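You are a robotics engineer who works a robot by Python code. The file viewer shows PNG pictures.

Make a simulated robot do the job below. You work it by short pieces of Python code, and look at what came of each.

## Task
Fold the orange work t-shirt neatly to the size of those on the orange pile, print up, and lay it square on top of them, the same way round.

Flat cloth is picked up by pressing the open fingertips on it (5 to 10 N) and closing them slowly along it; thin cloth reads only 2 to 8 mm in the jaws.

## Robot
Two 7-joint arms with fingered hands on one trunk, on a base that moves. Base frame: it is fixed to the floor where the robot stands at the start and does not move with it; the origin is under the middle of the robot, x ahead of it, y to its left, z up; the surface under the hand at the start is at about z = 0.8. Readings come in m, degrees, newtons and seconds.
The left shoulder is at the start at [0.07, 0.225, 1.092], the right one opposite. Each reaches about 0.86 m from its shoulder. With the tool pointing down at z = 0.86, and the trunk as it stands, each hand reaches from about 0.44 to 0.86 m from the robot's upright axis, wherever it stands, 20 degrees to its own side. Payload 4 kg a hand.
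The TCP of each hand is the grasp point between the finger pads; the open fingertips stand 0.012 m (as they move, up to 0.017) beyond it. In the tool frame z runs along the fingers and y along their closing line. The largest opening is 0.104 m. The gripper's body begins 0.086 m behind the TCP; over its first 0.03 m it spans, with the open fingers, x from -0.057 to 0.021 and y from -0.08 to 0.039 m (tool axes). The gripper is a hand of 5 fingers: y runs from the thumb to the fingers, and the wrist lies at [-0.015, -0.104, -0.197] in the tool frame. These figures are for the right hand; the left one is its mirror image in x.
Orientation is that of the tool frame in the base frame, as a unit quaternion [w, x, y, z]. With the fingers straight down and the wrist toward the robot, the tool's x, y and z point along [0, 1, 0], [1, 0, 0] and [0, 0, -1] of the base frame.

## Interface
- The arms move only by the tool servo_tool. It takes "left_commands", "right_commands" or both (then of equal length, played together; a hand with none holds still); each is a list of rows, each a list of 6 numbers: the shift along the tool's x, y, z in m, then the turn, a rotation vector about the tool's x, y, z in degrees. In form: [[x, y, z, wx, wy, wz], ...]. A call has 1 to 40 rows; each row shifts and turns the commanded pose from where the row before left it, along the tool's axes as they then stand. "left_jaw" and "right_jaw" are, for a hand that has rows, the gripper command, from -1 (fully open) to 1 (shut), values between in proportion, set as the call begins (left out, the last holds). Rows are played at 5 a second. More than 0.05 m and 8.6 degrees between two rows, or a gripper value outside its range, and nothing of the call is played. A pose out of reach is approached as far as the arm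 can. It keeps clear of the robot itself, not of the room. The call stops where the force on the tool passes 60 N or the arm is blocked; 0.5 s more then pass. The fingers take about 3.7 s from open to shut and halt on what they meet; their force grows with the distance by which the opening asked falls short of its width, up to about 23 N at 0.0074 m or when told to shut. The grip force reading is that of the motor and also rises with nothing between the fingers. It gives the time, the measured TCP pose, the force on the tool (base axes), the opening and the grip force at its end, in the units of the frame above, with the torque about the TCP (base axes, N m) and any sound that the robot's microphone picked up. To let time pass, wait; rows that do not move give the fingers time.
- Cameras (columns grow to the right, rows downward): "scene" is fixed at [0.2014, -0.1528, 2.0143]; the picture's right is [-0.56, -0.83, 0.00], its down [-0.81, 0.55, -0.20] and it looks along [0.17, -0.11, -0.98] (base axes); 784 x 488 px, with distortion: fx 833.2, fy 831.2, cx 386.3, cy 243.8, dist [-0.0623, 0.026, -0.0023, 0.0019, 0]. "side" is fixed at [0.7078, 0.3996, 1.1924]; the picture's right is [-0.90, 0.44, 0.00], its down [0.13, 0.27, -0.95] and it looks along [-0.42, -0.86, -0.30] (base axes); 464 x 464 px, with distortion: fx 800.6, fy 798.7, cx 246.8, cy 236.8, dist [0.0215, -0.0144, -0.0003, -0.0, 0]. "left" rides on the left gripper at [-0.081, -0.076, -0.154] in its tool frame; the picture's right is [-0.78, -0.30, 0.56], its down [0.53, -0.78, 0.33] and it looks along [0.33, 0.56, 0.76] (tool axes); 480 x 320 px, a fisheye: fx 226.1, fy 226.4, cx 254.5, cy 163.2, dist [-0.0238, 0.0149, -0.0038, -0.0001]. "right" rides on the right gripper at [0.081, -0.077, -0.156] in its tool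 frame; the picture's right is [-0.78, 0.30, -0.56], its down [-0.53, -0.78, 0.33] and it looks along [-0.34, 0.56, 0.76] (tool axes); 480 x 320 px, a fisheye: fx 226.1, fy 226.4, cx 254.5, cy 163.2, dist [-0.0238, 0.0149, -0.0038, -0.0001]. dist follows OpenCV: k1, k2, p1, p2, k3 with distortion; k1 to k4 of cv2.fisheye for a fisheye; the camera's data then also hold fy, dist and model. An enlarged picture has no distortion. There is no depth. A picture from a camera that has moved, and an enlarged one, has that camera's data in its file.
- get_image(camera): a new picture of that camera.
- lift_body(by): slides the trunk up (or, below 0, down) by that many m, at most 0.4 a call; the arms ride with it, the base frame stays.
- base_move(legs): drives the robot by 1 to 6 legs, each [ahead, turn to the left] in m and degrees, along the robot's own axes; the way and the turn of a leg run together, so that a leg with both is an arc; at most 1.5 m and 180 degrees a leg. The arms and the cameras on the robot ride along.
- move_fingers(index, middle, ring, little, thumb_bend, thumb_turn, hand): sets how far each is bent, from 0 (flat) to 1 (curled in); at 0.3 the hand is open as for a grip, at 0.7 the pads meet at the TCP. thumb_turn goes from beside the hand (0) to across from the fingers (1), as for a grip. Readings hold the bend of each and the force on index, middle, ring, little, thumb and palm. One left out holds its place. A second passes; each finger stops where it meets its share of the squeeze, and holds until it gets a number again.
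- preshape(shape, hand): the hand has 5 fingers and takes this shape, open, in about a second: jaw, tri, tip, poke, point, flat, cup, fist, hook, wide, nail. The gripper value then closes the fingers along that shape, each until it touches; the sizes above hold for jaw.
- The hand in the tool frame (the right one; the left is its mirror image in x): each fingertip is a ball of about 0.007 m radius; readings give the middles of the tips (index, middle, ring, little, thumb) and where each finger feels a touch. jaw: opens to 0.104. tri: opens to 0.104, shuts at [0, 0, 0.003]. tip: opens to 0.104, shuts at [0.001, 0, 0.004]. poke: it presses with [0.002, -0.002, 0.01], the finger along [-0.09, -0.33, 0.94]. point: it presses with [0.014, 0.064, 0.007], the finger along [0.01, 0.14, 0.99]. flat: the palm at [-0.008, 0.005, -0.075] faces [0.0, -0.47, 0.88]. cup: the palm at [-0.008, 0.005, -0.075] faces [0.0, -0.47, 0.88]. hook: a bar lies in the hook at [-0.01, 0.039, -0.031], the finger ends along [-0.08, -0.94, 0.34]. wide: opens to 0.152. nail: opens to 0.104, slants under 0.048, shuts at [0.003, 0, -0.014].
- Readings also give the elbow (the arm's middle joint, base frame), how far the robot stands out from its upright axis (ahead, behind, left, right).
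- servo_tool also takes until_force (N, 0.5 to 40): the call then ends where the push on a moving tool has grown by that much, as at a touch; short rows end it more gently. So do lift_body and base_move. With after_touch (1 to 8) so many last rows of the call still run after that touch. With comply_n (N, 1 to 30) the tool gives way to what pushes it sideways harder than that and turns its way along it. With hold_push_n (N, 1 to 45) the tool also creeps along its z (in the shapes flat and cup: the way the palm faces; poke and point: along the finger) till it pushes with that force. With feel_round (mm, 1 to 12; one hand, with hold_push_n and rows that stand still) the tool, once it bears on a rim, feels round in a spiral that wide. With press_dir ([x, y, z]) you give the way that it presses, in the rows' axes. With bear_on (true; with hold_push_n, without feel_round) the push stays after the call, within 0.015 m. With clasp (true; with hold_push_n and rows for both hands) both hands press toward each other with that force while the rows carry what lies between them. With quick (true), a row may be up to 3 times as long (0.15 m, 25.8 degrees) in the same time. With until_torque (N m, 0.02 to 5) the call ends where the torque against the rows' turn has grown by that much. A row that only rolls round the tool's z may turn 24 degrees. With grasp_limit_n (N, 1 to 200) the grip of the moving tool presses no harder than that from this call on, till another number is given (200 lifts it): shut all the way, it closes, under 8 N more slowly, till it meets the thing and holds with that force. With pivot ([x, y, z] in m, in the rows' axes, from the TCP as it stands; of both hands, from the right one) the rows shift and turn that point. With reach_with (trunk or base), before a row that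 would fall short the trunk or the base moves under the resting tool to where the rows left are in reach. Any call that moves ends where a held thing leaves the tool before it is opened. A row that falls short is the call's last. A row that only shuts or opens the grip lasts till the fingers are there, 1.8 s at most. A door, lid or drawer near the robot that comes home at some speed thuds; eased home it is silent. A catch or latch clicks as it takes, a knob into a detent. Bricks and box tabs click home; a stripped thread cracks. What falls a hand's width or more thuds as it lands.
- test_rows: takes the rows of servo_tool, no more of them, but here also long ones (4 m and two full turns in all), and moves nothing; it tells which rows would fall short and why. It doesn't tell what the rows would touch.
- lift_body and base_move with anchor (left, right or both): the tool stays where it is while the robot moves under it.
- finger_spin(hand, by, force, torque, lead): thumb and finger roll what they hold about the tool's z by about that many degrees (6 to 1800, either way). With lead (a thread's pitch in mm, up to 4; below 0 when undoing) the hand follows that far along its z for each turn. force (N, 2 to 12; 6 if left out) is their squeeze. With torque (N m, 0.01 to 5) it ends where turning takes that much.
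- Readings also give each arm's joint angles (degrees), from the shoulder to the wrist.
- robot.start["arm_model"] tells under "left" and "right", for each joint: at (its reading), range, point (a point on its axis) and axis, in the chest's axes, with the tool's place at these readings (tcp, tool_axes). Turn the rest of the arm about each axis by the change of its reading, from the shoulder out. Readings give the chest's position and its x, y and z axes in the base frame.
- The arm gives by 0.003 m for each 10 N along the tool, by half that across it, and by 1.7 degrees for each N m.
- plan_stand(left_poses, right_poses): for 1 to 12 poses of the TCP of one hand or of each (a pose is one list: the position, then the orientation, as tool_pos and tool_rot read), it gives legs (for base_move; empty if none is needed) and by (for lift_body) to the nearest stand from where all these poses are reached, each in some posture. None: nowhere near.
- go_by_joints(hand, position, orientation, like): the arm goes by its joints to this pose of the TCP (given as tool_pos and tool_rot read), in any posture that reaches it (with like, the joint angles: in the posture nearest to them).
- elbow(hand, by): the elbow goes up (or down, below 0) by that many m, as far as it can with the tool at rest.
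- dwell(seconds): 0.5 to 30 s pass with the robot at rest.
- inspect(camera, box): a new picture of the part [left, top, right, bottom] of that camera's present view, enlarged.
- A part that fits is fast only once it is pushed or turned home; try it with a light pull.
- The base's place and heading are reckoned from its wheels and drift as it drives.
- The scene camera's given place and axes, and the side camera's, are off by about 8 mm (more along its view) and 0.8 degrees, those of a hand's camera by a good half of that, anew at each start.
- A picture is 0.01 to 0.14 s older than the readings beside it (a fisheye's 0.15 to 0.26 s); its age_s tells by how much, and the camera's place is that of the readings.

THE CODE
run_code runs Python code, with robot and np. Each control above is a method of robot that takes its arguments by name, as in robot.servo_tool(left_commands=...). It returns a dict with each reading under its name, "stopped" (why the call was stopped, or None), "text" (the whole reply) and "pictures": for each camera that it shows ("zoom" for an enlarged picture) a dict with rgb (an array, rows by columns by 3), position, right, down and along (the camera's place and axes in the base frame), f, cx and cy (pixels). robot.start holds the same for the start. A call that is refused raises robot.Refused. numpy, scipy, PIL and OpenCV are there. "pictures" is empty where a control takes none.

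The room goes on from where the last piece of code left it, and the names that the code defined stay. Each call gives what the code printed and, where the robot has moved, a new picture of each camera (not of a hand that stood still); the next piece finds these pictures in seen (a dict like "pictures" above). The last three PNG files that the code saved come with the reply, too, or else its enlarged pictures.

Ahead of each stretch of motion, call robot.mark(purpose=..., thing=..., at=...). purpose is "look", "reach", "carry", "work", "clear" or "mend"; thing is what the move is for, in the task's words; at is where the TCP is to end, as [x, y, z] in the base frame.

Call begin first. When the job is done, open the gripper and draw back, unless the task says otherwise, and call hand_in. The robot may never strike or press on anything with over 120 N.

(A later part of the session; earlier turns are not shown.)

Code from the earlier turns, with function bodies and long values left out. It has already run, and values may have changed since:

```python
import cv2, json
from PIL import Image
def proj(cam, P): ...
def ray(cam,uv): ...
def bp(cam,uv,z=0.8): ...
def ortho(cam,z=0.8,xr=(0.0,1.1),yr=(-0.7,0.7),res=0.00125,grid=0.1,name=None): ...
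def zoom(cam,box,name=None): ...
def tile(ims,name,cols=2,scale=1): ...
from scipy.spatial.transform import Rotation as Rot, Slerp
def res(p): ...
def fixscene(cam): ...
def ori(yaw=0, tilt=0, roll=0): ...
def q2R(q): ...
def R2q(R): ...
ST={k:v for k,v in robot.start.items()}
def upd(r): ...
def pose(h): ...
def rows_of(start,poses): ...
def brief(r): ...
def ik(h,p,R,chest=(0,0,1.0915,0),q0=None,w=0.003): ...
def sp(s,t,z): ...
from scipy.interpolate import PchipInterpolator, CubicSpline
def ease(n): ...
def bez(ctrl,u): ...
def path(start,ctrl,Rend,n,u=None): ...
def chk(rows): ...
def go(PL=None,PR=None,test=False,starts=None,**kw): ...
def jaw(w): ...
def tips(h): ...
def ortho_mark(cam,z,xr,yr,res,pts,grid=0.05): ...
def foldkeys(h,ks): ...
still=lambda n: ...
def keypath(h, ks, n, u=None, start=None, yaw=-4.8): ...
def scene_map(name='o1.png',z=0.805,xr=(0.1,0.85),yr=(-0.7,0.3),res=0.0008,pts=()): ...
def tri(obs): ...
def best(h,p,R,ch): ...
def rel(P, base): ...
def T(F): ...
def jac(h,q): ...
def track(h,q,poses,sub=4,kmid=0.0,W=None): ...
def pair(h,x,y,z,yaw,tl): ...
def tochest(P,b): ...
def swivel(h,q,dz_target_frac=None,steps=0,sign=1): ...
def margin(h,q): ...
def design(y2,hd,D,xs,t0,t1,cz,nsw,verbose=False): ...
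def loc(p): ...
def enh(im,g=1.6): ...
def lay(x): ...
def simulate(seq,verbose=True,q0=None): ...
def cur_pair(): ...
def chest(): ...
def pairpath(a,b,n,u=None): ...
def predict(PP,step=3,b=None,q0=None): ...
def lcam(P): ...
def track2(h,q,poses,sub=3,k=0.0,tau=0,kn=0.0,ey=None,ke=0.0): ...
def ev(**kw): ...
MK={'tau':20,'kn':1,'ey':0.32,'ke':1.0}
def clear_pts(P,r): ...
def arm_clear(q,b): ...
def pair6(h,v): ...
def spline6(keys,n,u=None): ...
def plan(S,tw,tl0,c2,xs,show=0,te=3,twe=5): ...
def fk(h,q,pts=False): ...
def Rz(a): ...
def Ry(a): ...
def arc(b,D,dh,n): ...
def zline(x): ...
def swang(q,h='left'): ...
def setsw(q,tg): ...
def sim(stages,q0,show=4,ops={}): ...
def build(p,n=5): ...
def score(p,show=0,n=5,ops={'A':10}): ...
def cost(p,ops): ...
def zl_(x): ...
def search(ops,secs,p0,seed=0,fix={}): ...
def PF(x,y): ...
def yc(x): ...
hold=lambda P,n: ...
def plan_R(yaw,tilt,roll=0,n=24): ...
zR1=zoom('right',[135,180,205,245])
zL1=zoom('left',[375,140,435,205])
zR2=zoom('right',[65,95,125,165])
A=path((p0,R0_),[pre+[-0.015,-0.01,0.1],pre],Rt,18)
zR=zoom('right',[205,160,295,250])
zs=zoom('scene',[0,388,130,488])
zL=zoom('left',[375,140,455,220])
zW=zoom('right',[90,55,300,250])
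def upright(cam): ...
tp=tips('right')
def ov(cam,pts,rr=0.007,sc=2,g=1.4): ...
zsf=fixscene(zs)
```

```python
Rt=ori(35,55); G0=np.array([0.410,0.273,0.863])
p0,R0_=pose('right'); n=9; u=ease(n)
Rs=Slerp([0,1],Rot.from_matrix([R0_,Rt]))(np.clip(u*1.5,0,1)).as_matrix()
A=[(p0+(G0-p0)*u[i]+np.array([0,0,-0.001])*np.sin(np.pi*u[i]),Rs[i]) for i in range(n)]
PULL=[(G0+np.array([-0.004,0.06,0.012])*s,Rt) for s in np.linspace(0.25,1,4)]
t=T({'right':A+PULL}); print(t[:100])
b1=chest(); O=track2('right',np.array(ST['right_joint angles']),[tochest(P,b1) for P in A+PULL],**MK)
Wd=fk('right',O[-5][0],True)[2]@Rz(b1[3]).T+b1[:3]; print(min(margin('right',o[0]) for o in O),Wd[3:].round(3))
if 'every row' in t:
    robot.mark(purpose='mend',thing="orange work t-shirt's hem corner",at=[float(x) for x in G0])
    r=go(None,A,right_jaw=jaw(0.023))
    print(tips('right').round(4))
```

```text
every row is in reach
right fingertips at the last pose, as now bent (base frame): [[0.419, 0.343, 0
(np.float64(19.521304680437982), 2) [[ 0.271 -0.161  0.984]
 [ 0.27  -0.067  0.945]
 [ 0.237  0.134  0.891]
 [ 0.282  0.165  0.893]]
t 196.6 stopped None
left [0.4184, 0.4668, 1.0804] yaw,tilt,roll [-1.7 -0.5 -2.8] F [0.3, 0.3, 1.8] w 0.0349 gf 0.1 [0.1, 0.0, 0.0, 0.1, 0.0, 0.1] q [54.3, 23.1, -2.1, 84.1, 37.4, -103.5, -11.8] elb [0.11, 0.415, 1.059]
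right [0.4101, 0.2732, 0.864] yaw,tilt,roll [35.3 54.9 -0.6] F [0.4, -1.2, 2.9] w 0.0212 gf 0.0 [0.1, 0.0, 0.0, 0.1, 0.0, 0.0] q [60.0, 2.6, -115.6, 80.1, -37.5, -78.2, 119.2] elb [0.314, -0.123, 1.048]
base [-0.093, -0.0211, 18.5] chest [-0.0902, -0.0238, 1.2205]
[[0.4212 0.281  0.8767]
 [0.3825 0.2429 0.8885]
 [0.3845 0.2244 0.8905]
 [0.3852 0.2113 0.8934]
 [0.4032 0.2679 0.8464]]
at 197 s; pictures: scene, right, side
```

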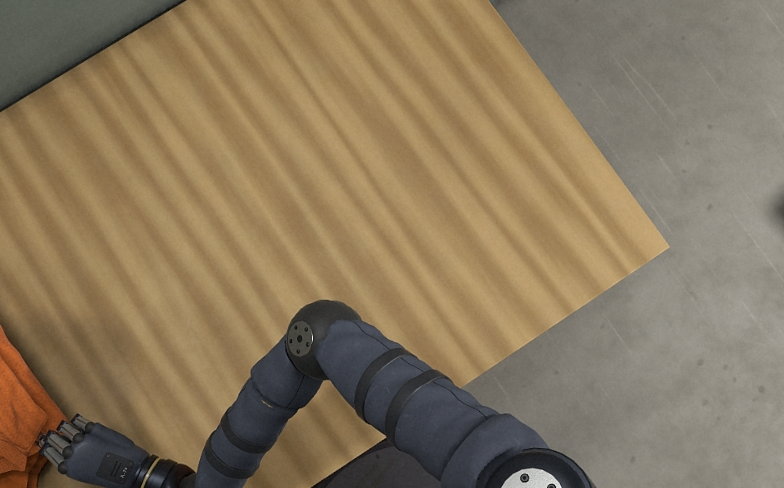

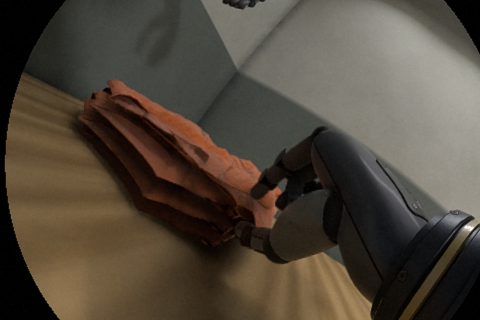

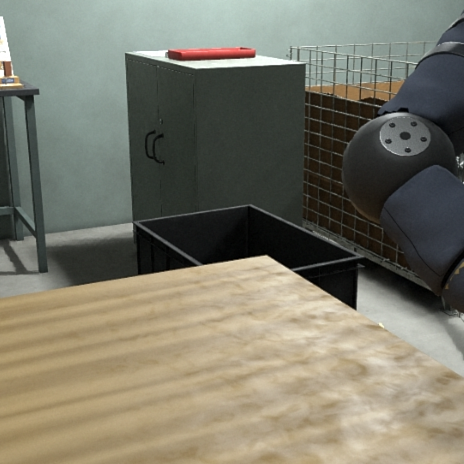

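```python
zR=zoom('right',[205,160,295,250]); zs=zoom('scene',[0,388,130,488]); zL=zoom('left',[375,140,435,205])
tile([enh(upright(zR),1.3),enh(zL['rgb'],1.0)],'p1.png',scale=1.8)
Image.fromarray(zs['rgb']).save('p2.png')
```

```text
at 197 s; pictures: p1.png, p2.png
```

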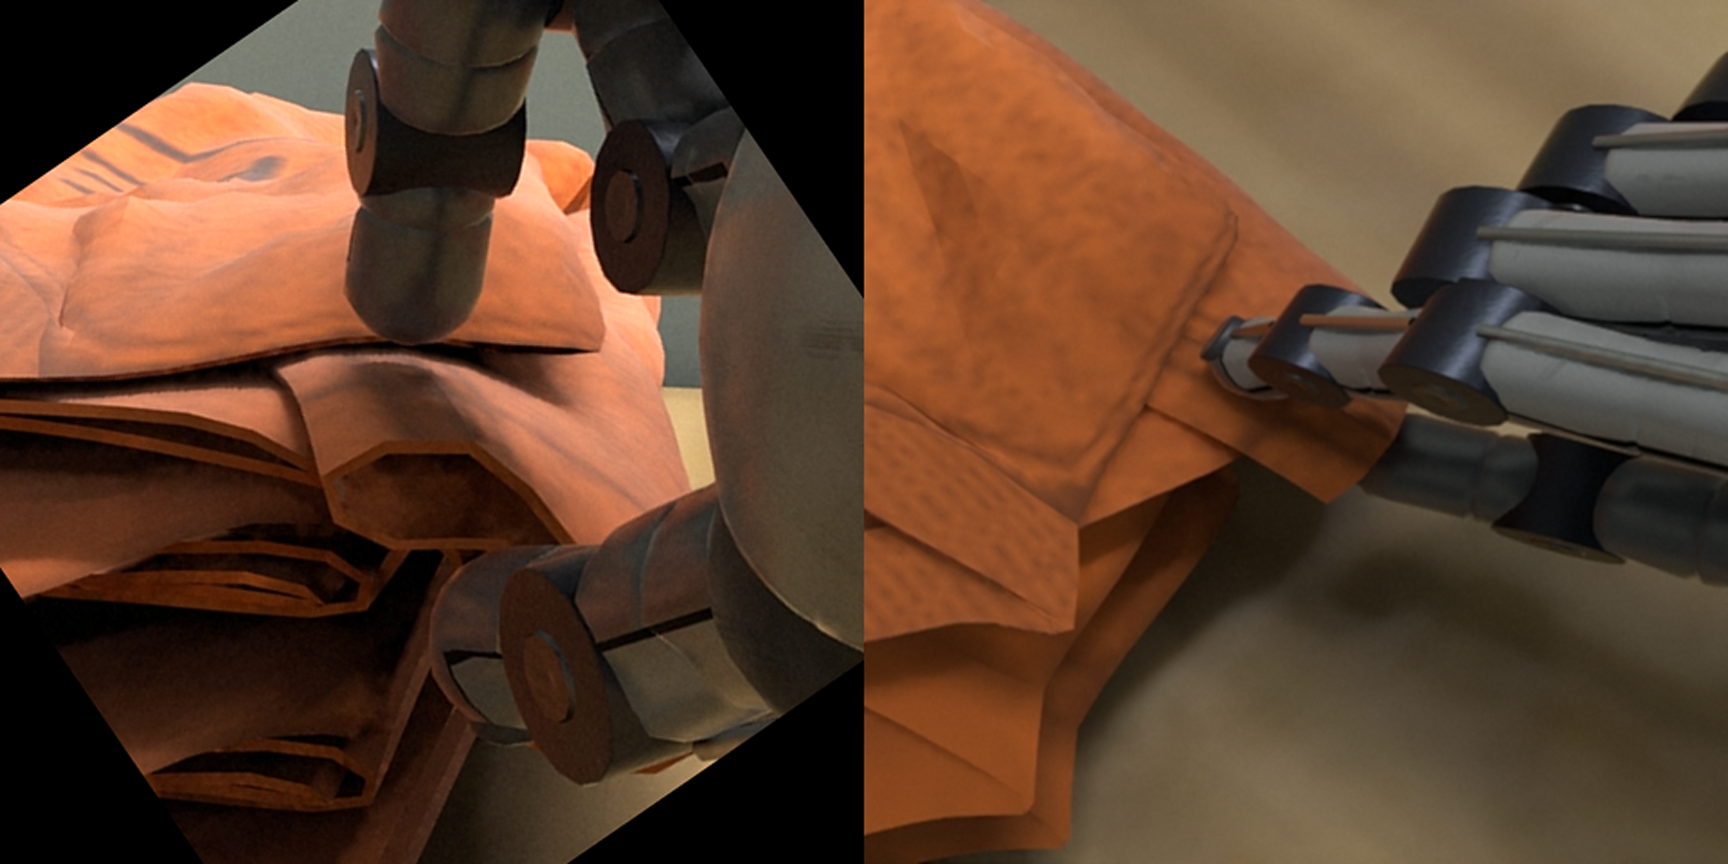

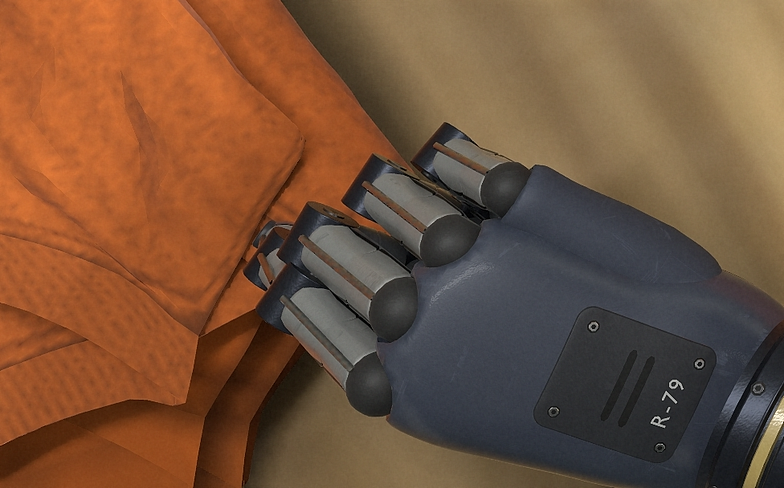

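```python
p0,R0_=pose('right'); G1=np.array([0.4095,0.2755,0.866])
A=[(p0+(G1-p0)*s,R0_) for s in [0.3,0.65,1,1,1,1,1,1]]
robot.mark(purpose='mend',thing="orange work t-shirt's hem corner",at=[float(x) for x in G1])
r=go(None,A,right_jaw=1,grasp_limit_n=10)
print(tips('right').round(4))
```

```text
t 199.6 stopped None
left [0.4184, 0.4668, 1.0804] yaw,tilt,roll [-1.7 -0.5 -2.8] F [0.3, 0.3, 1.8] w 0.0349 gf 0.0 [0.1, 0.0, 0.1, 0.1, 0.2, 0.0] q [54.3, 23.1, -2.1, 84.1, 37.4, -103.5, -11.8] elb [0.11, 0.415, 1.059]
right [0.4093, 0.2756, 0.8655] yaw,tilt,roll [35.3 54.8 -0.5] F [0.3, -1.7, 2.9] w 0.0 gf 9.6 [0.0, 0.0, 0.0, 0.0, 0.0, 0.0] q [60.0, 2.3, -115.4, 80.0, -37.3, -78.1, 118.9] elb [0.313, -0.122, 1.048]
base [-0.093, -0.0211, 18.5] chest [-0.0901, -0.0238, 1.2205]
[[0.403  0.2801 0.8611]
 [0.3755 0.2412 0.8967]
 [0.3776 0.2222 0.8989]
 [0.3809 0.2106 0.901 ]
 [0.4143 0.273  0.8684]]
at 200 s; pictures: scene, right, side
```

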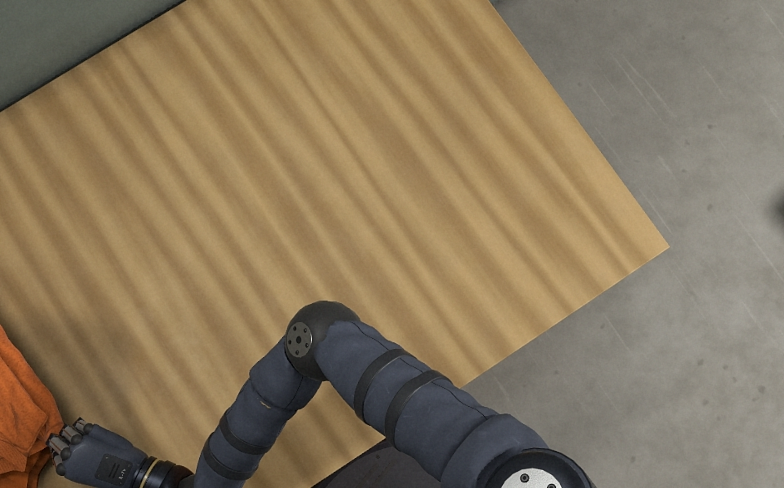

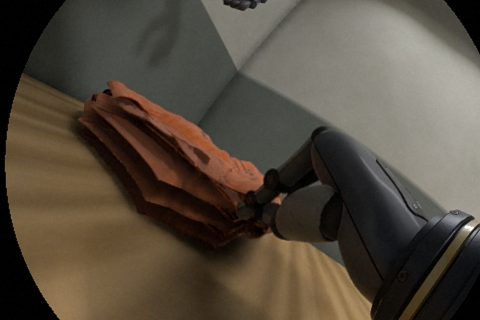

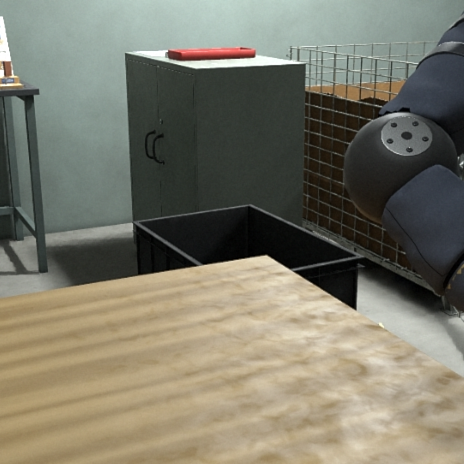

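```python
zR=zoom('right',[205,160,295,250]); zL=zoom('left',[375,140,435,205])
tile([enh(upright(zR),1.3),enh(zL['rgb'],1.0)],'p1.png',scale=1.8)
```

```text
at 200 s; pictures: p1.png
```

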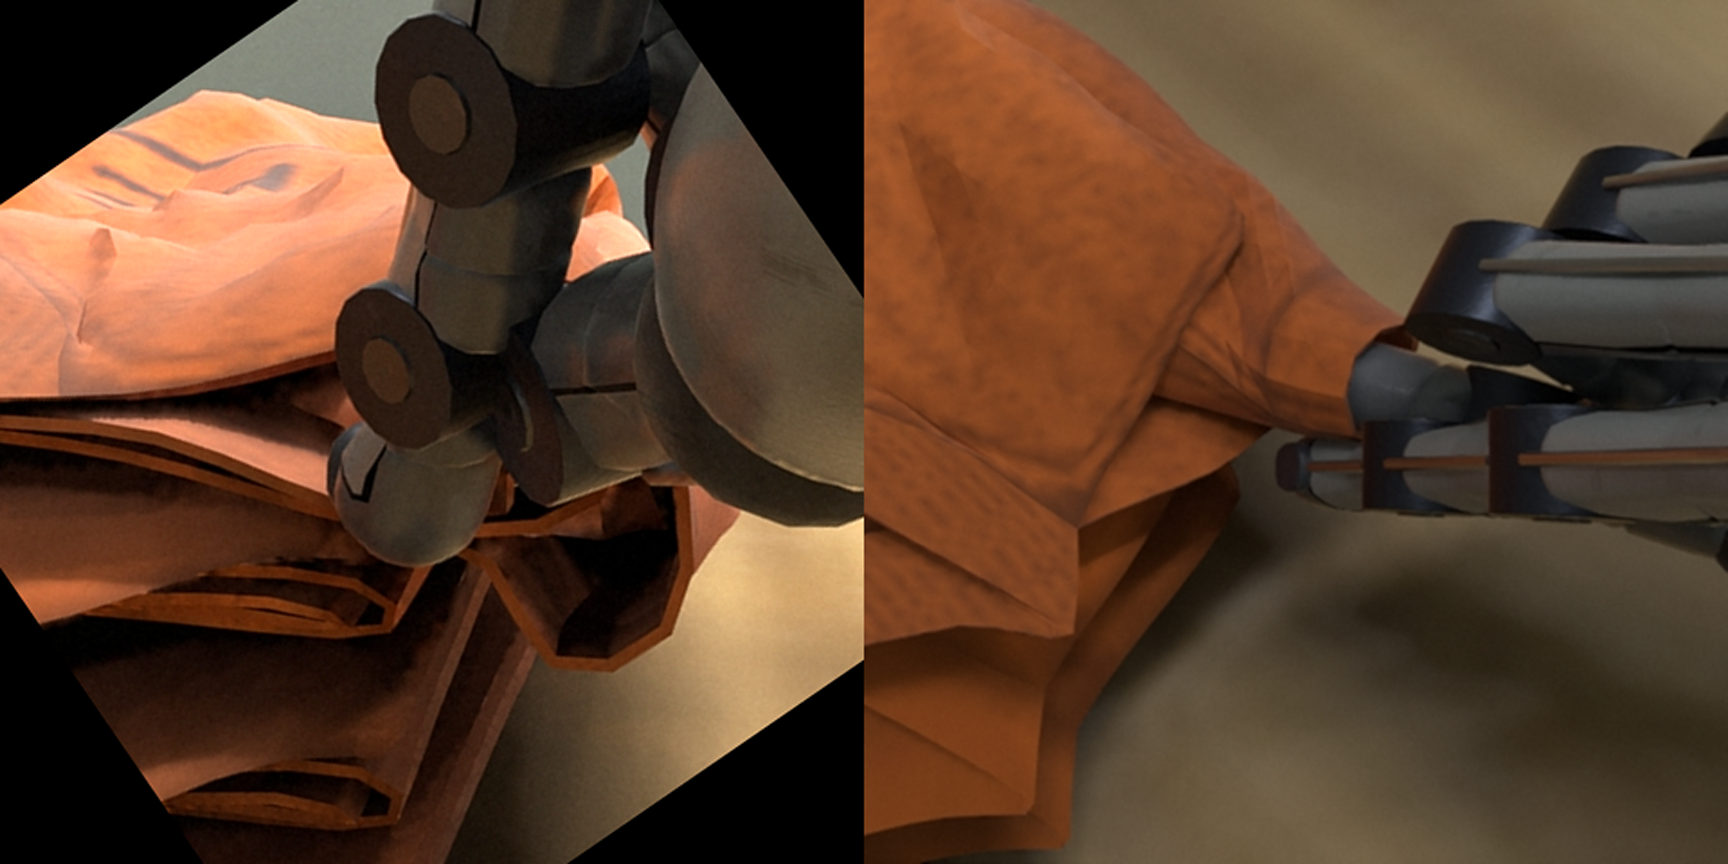

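```python
p0,R0_=pose('right'); G2=p0+np.array([-0.003,0.032,0.009])
A=[(p0+(G2-p0)*s+np.array([0,0,0.002])*np.sin(np.pi*s),R0_) for s in ease(7)]
robot.mark(purpose='mend',thing="orange work t-shirt's hem corner",at=[float(x) for x in G2])
r=go(None,A)
print(tips('right').round(4))
```

```text
t 201.6 stopped None
left [0.4184, 0.4667, 1.0806] yaw,tilt,roll [-1.7 -0.5 -2.8] F [0.5, 0.4, 1.8] w 0.0349 gf 0.1 [0.0, 0.1, 0.1, 0.0, 0.0, 0.1] q [54.5, 23.1, -2.1, 84.1, 37.4, -103.6, -11.8] elb [0.11, 0.415, 1.059]
right [0.4064, 0.3071, 0.8745] yaw,tilt,roll [35.3 54.8 -0.5] F [1.7, -2.3, 2.9] w 0.0 gf 10.2 [0.0, 0.0, 0.1, 0.0, 0.1, 0.0] q [58.4, -1.6, -111.1, 75.4, -37.4, -75.2, 115.7] elb [0.301, -0.102, 1.041]
base [-0.093, -0.0211, 18.5] chest [-0.0902, -0.0239, 1.2194]
[[0.4001 0.3116 0.8701]
 [0.3726 0.2727 0.9057]
 [0.3747 0.2537 0.9079]
 [0.3772 0.242  0.9111]
 [0.4114 0.3045 0.8774]]
at 202 s; pictures: scene, right, side
```

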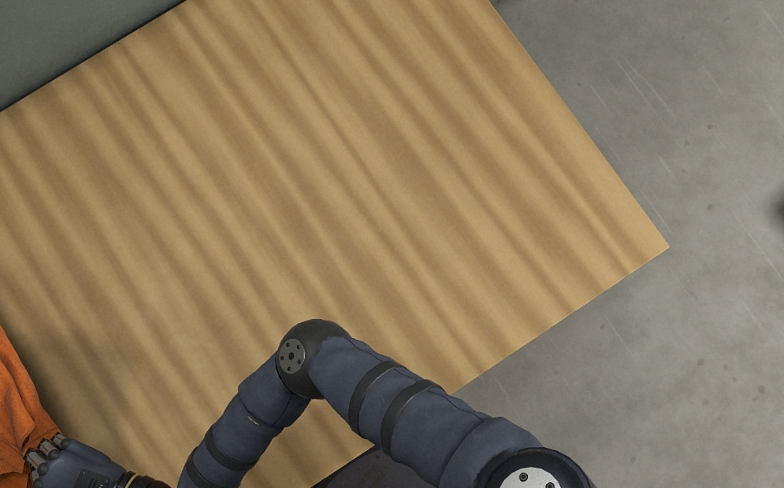

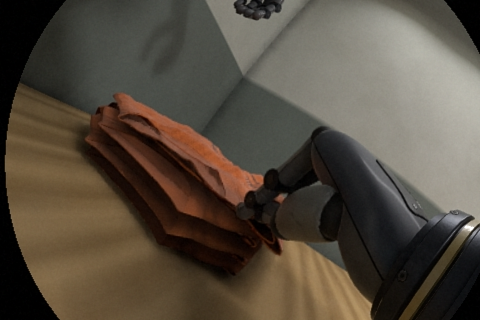

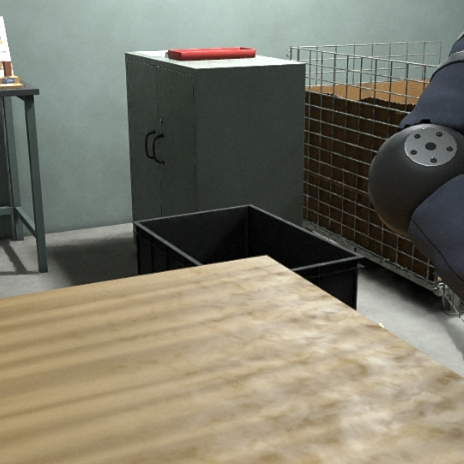

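```python
zR=zoom('right',[195,150,305,260]); zL=zoom('left',[355,120,435,205]); zs=zoom('scene',[0,320,168,488])
tile([enh(upright(zR),1.3),enh(zL['rgb'],1.0)],'p1.png',scale=1.8)
c2=ortho(fixscene(zs),z=0.85,xr=(0.33,0.63),yr=(0.2,0.42),res=0.0004,grid=0.05)
tile([c2,zs['rgb']],'p2.png')
```

```text
at 202 s; pictures: p1.png, p2.png
```

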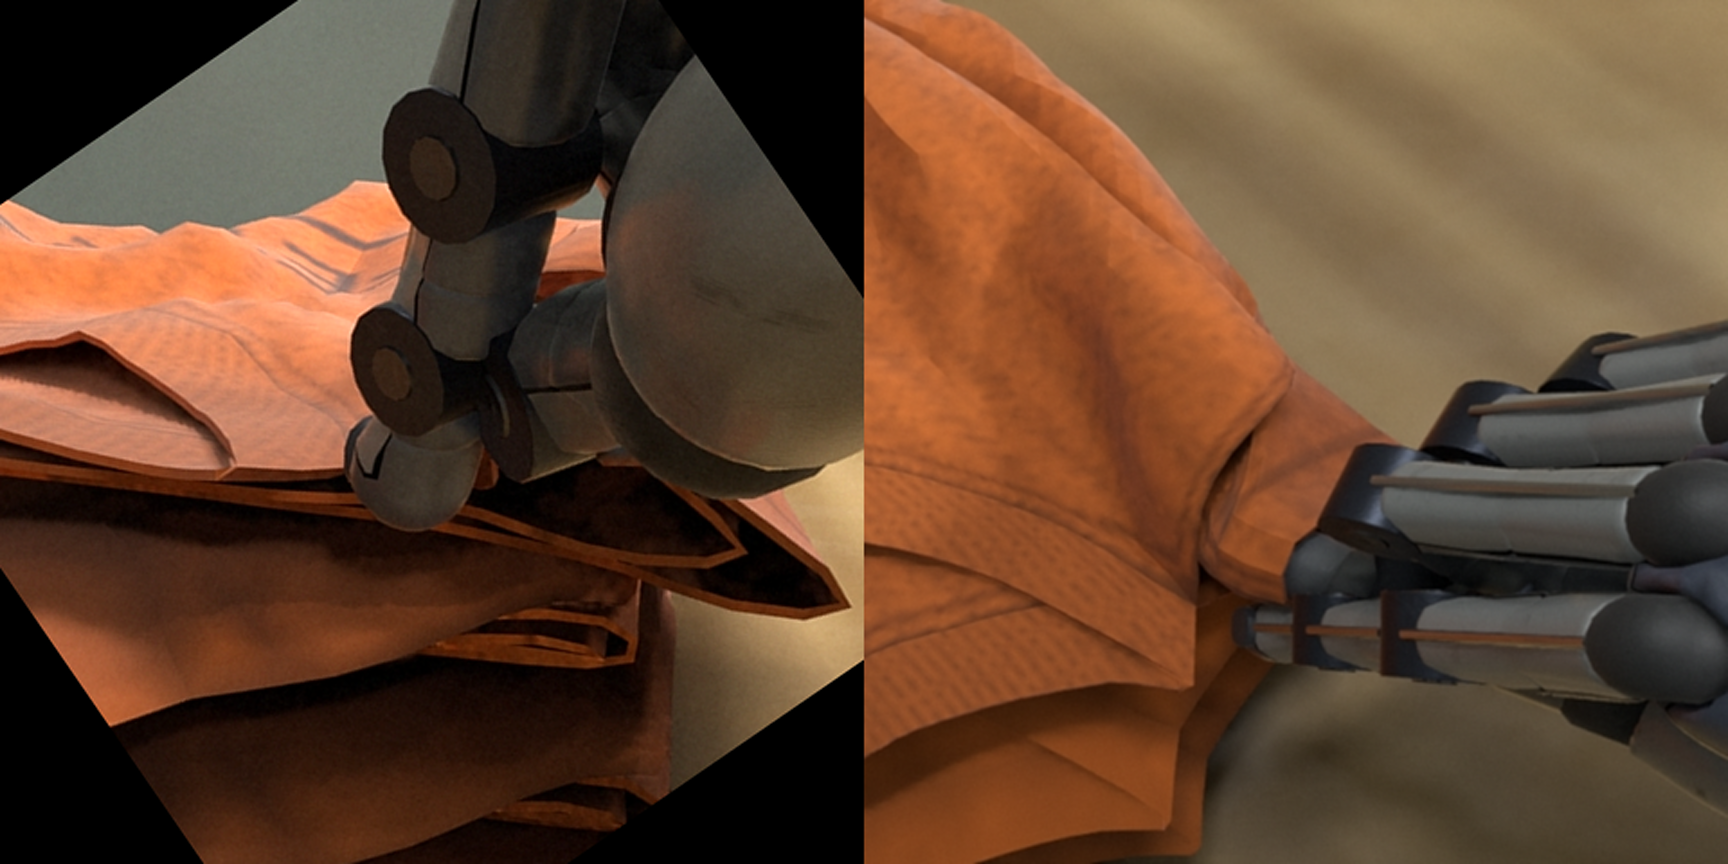

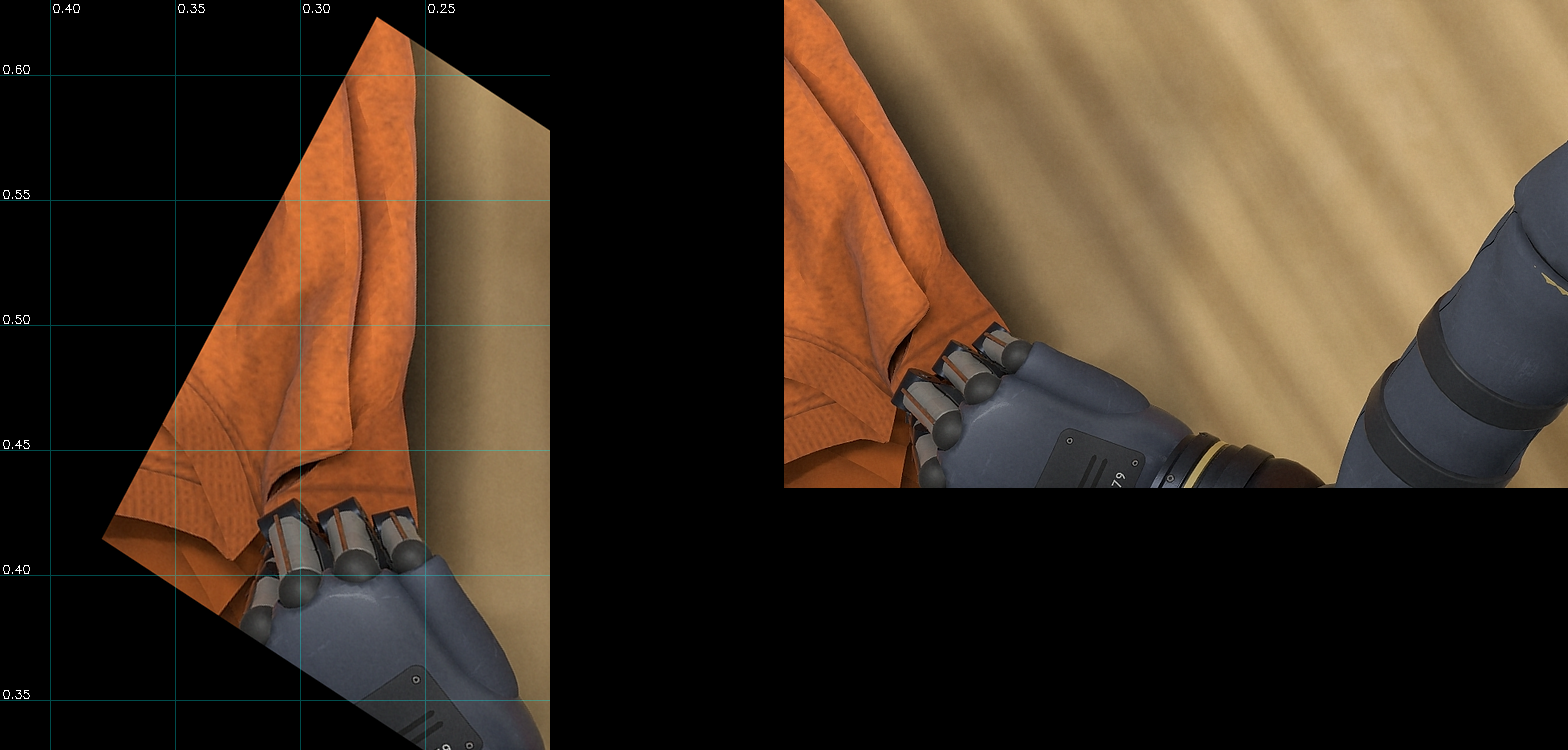

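```python
p0,R0_=pose('right')
keys=np.array([p0,[0.401,0.308,0.866],[0.3995,0.320,0.8635],[0.3995,0.337,0.864]])
d=np.r_[0,np.cumsum(np.linalg.norm(np.diff(keys,axis=0),axis=1))]
A=[(p,R0_) for p in PchipInterpolator(d/d[-1],keys)(ease(11))]
t=T({'right':A}); print(t[:60])
if 'every row' in t:
    robot.mark(purpose='mend',thing="orange work t-shirt's hem corner",at=[float(x) for x in keys[-1]])
    r=go(None,A)
    print(tips('right').round(4))
```

```text
every row is in reach
right fingertips at the last pose, as 
t 204.0 stopped None
left [0.4184, 0.4667, 1.0806] yaw,tilt,roll [-1.7 -0.5 -2.8] F [-0.1, 0.1, 1.1] w 0.0349 gf 0.0 [0.0, 0.0, 0.1, 0.0, 0.1, 0.1] q [54.4, 23.1, -2.1, 84.1, 37.4, -103.6, -11.8] elb [0.11, 0.415, 1.059]
right [0.3993, 0.3367, 0.8642] yaw,tilt,roll [35.1 54.7 -0.5] F [2.4, -2.6, 3.6] w 0.0 gf 10.0 [0.1, 0.0, 0.0, 0.0, 0.0, 0.0] q [46.3, -5.1, -95.7, 66.6, -50.6, -65.5, 108.7] elb [0.255, -0.094, 0.993]
base [-0.093, -0.0211, 18.5] chest [-0.0902, -0.0239, 1.2202]
[[0.393  0.3412 0.8599]
 [0.3654 0.3024 0.8954]
 [0.3675 0.2834 0.8977]
 [0.3699 0.2717 0.9008]
 [0.4043 0.3341 0.8671]]
at 204 s; pictures: scene, right, side
```

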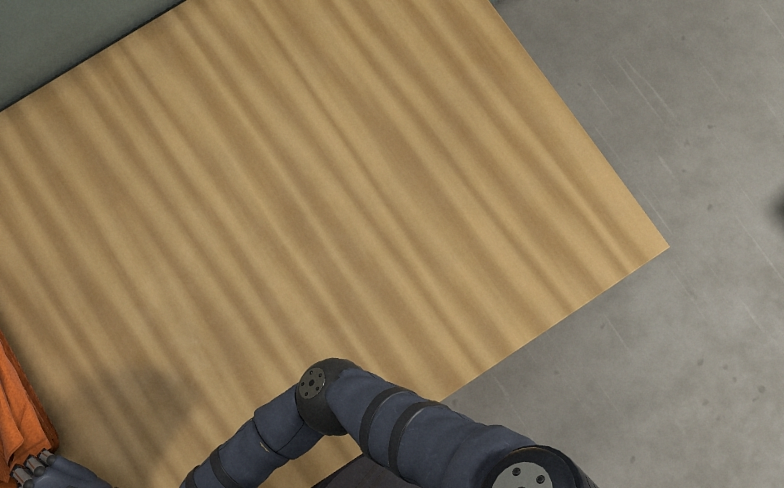

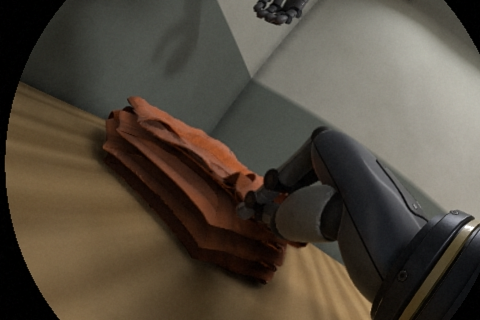

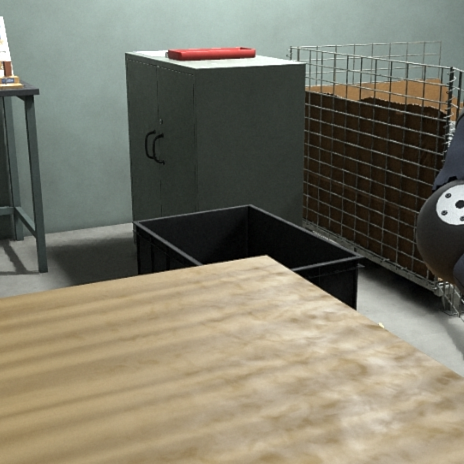

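```python
zR=zoom('right',[195,150,305,260]); zL=zoom('left',[335,120,435,220]); zs=zoom('scene',[0,320,168,488])
tile([enh(upright(zR),1.3),enh(zL['rgb'],1.0)],'p1.png',scale=1.8)
c2=ortho(fixscene(zs),z=0.85,xr=(0.33,0.63),yr=(0.2,0.42),res=0.0004,grid=0.05)
z3=zoom('left',[220,40,420,240]); b_=ortho(z3,z=0.865,xr=(0.33,0.8),yr=(0.2,0.67),res=0.0006,grid=0.05)
tile([c2,b_],'p2.png')
```

```text
at 204 s; pictures: p1.png, p2.png
```

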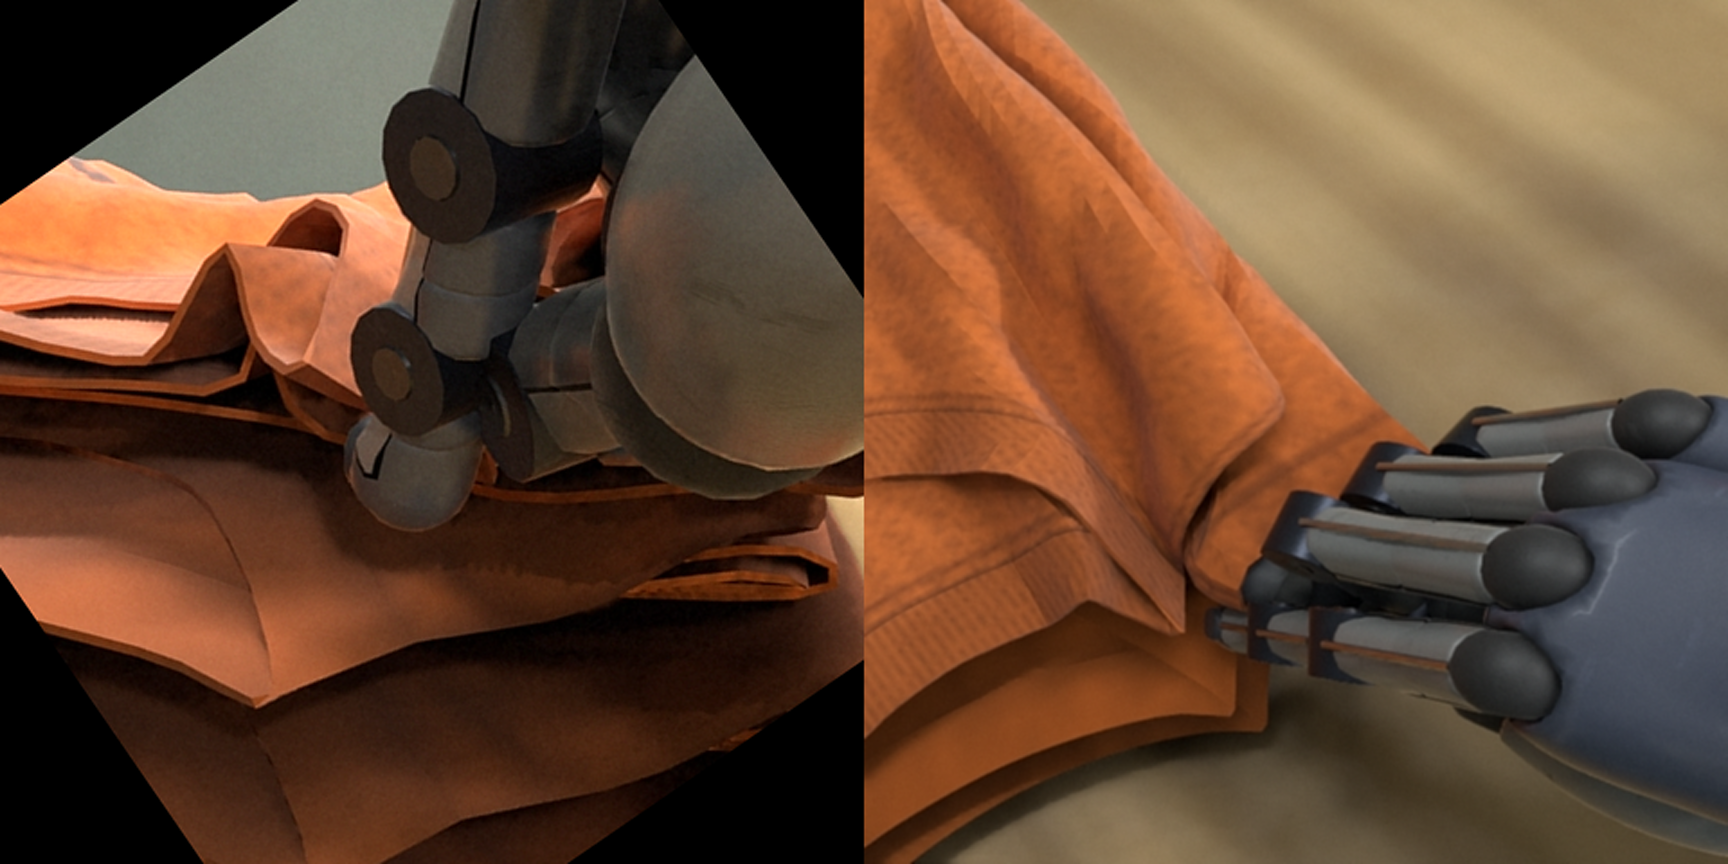

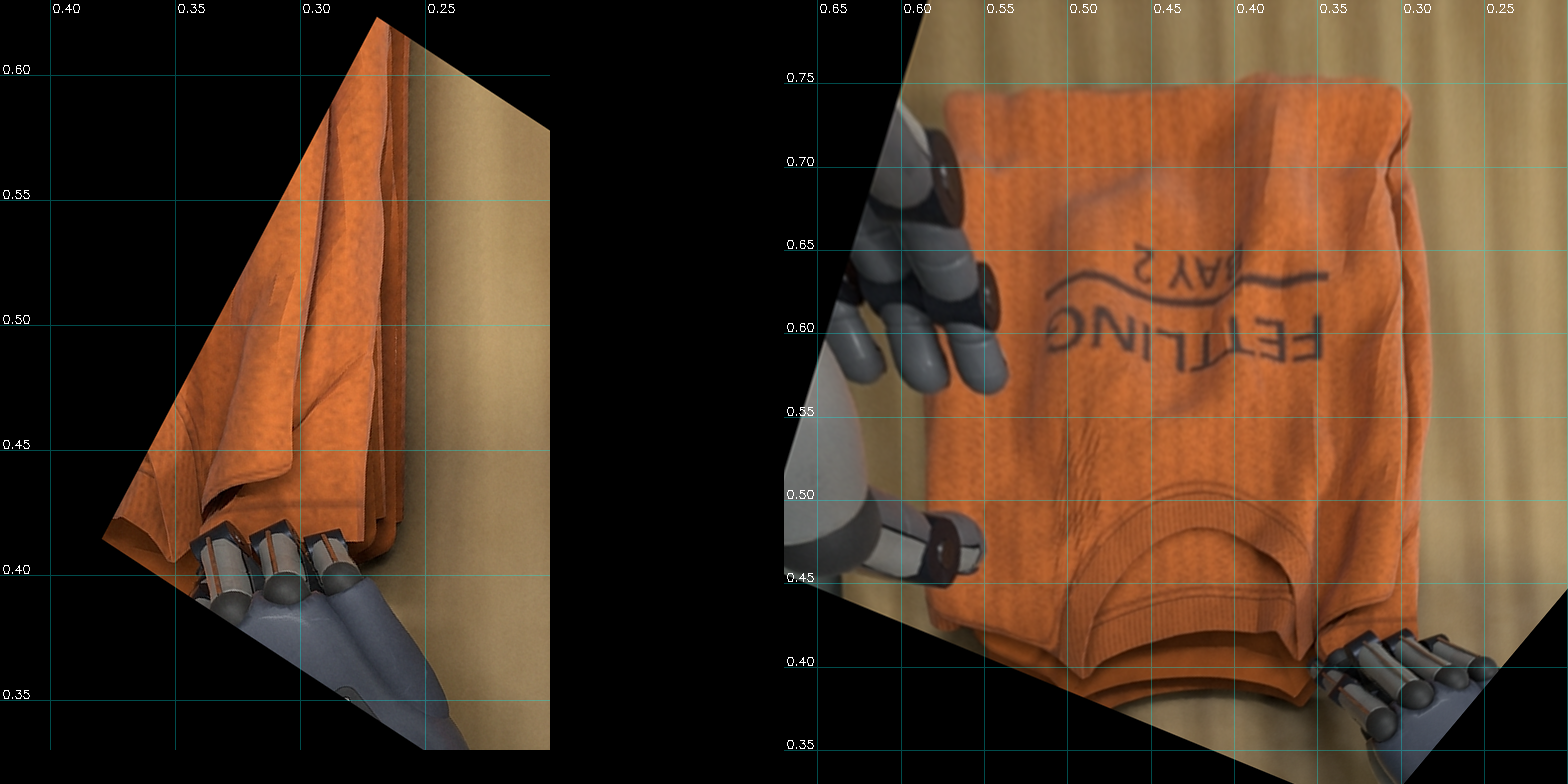

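```python
p0,R0_=pose('right')
P1=p0+np.array([-0.003,0,0.006]); P2=np.array([0.35,0.333,0.878])
A=[(p0+(P1-p0)*s,R0_) for s in [0.2,0.5,0.8,1,1]]+[(P1+(P2-P1)*s,R0_) for s in ease(8)]
t=T({'right':A}); print(t[:200])
if 'every row' in t:
    robot.mark(purpose='clear',thing="orange work t-shirt's hem corner",at=[float(x) for x in P2])
    r=go(None,A,right_jaw=jaw(0.018))
    print(tips('right').round(4))
```

```text
every row is in reach
right fingertips at the last pose, as now bent (base frame): [[0.344, 0.338, 0.873], [0.316, 0.299, 0.909], [0.318, 0.281, 0.911], [0.321, 0.268, 0.914], [0.356, 0.332, 0.881]]
t 207.2 stopped None
left [0.4184, 0.4668, 1.0804] yaw,tilt,roll [-1.7 -0.5 -2.8] F [-0.2, 0.1, 1.1] w 0.0349 gf 0.1 [0.0, 0.1, 0.0, 0.0, 0.0, 0.0] q [54.5, 23.1, -2.1, 84.1, 37.4, -103.6, -11.8] elb [0.11, 0.415, 1.059]
right [0.3505, 0.3333, 0.8776] yaw,tilt,roll [34.9 55.1 -0. ] F [3.0, -0.8, 2.3] w 0.018 gf 0.1 [0.0, 0.0, 0.0, 0.0, 0.0, 0.0] q [41.4, -4.7, -93.3, 74.9, -53.7, -69.8, 101.3] elb [0.237, -0.103, 0.973]
base [-0.093, -0.0211, 18.5] chest [-0.0901, -0.0238, 1.2192]
[[0.3615 0.3406 0.8888]
 [0.322  0.3028 0.9017]
 [0.325  0.2847 0.9032]
 [0.3259 0.2714 0.9067]
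 [0.3452 0.3285 0.8618]]
at 207 s; pictures: scene, right, side
```

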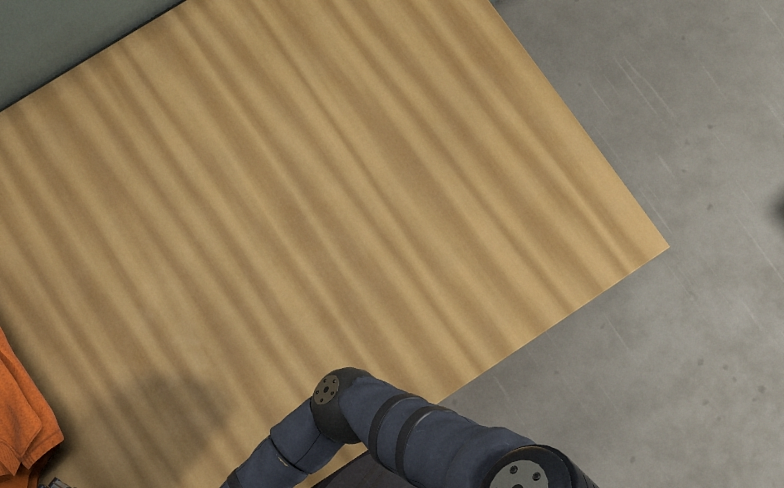

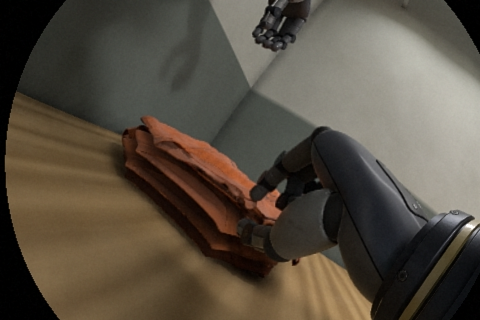

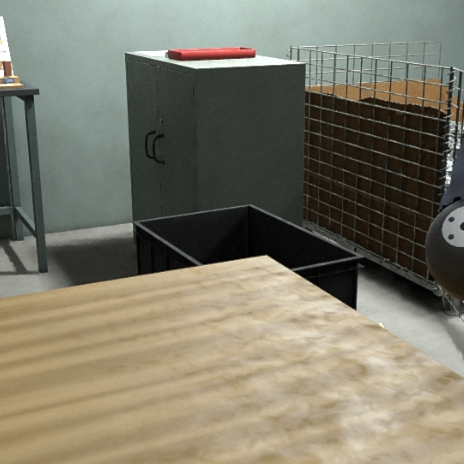

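```python
zR=zoom('right',[110,70,310,270]); zL=zoom('left',[335,120,435,220]); zs=zoom('scene',[0,320,168,488])
tile([enh(upright(zR),1.3),enh(zL['rgb'],1.0)],'p1.png',scale=1.8)
c2=ortho(fixscene(zs),z=0.85,xr=(0.33,0.63),yr=(0.2,0.42),res=0.0004,grid=0.05)
z3=zoom('left',[220,40,420,240]); b_=ortho(z3,z=0.865,xr=(0.33,0.8),yr=(0.2,0.67),res=0.0006,grid=0.05)
tile([c2,b_],'p2.png')
```

```text
at 207 s; pictures: p1.png, p2.png
```

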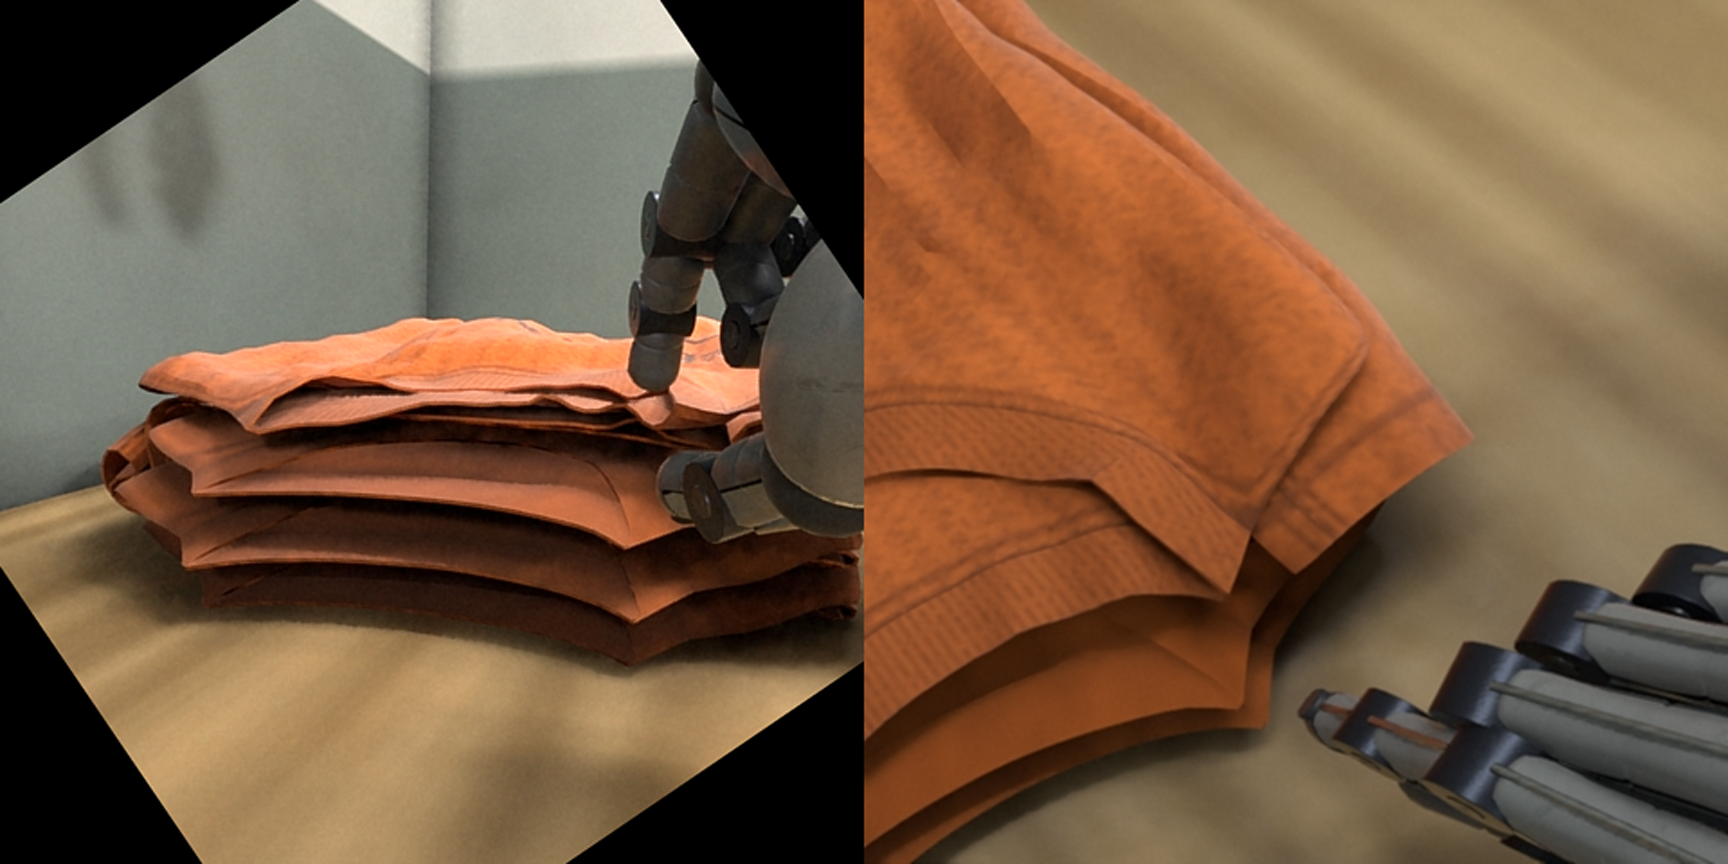

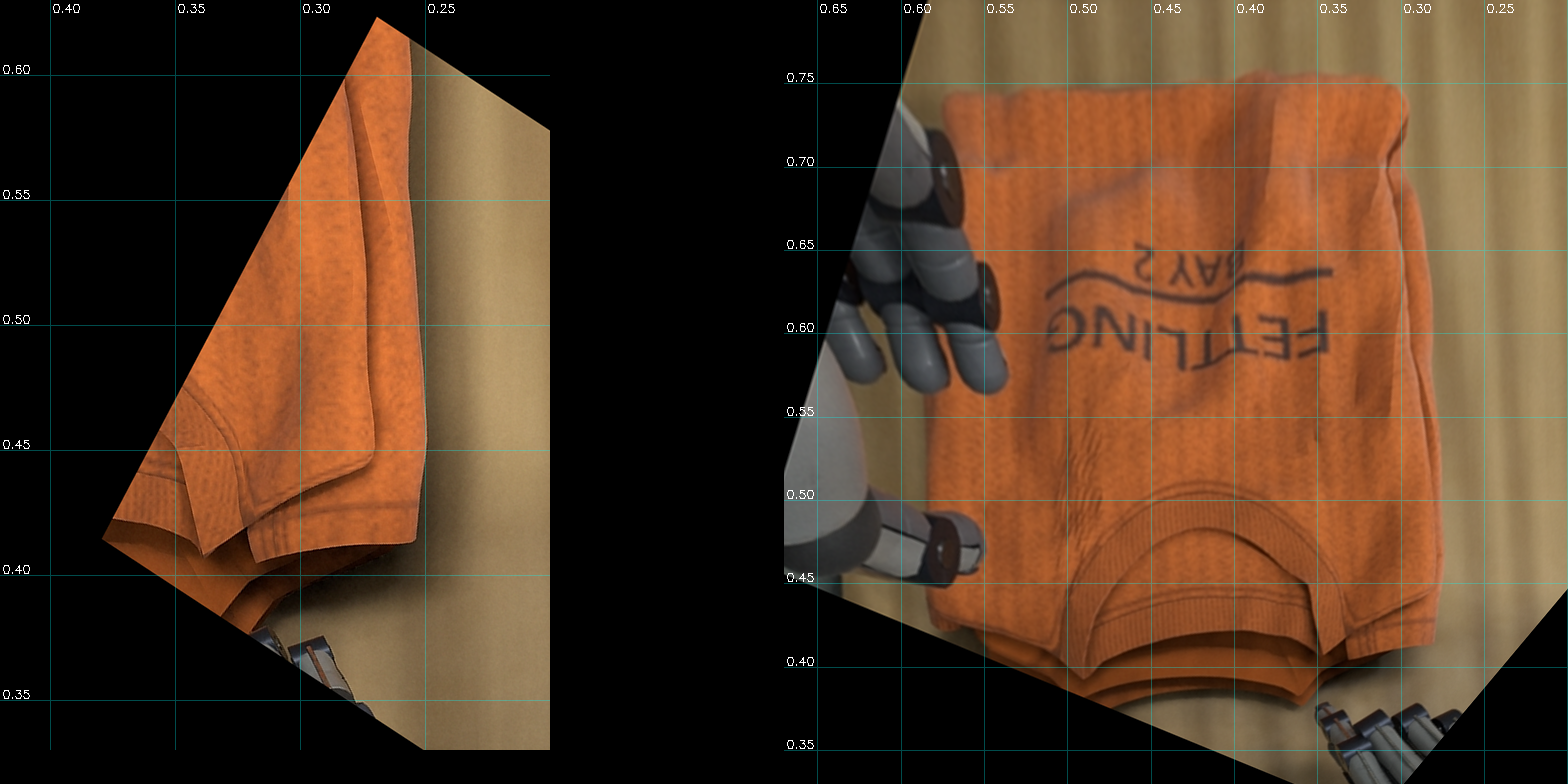

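```python
zE=zoom('right',[110,105,175,170]); zF=zoom('left',[245,205,325,285])
tile([enh(zE['rgb'],1.4),enh(zR2['rgb'],1.3),enh(zF['rgb'],1.3),enh(upright(zE),1.4)],'p1.png',scale=1.6)
print(zE['position'],zR2['position'],zF['position'])
```

```text
[0.1627 0.3    0.9028] [0.3269 0.288  1.2407] [0.3416 0.3961 1.2393]
at 207 s; pictures: p1.png
```

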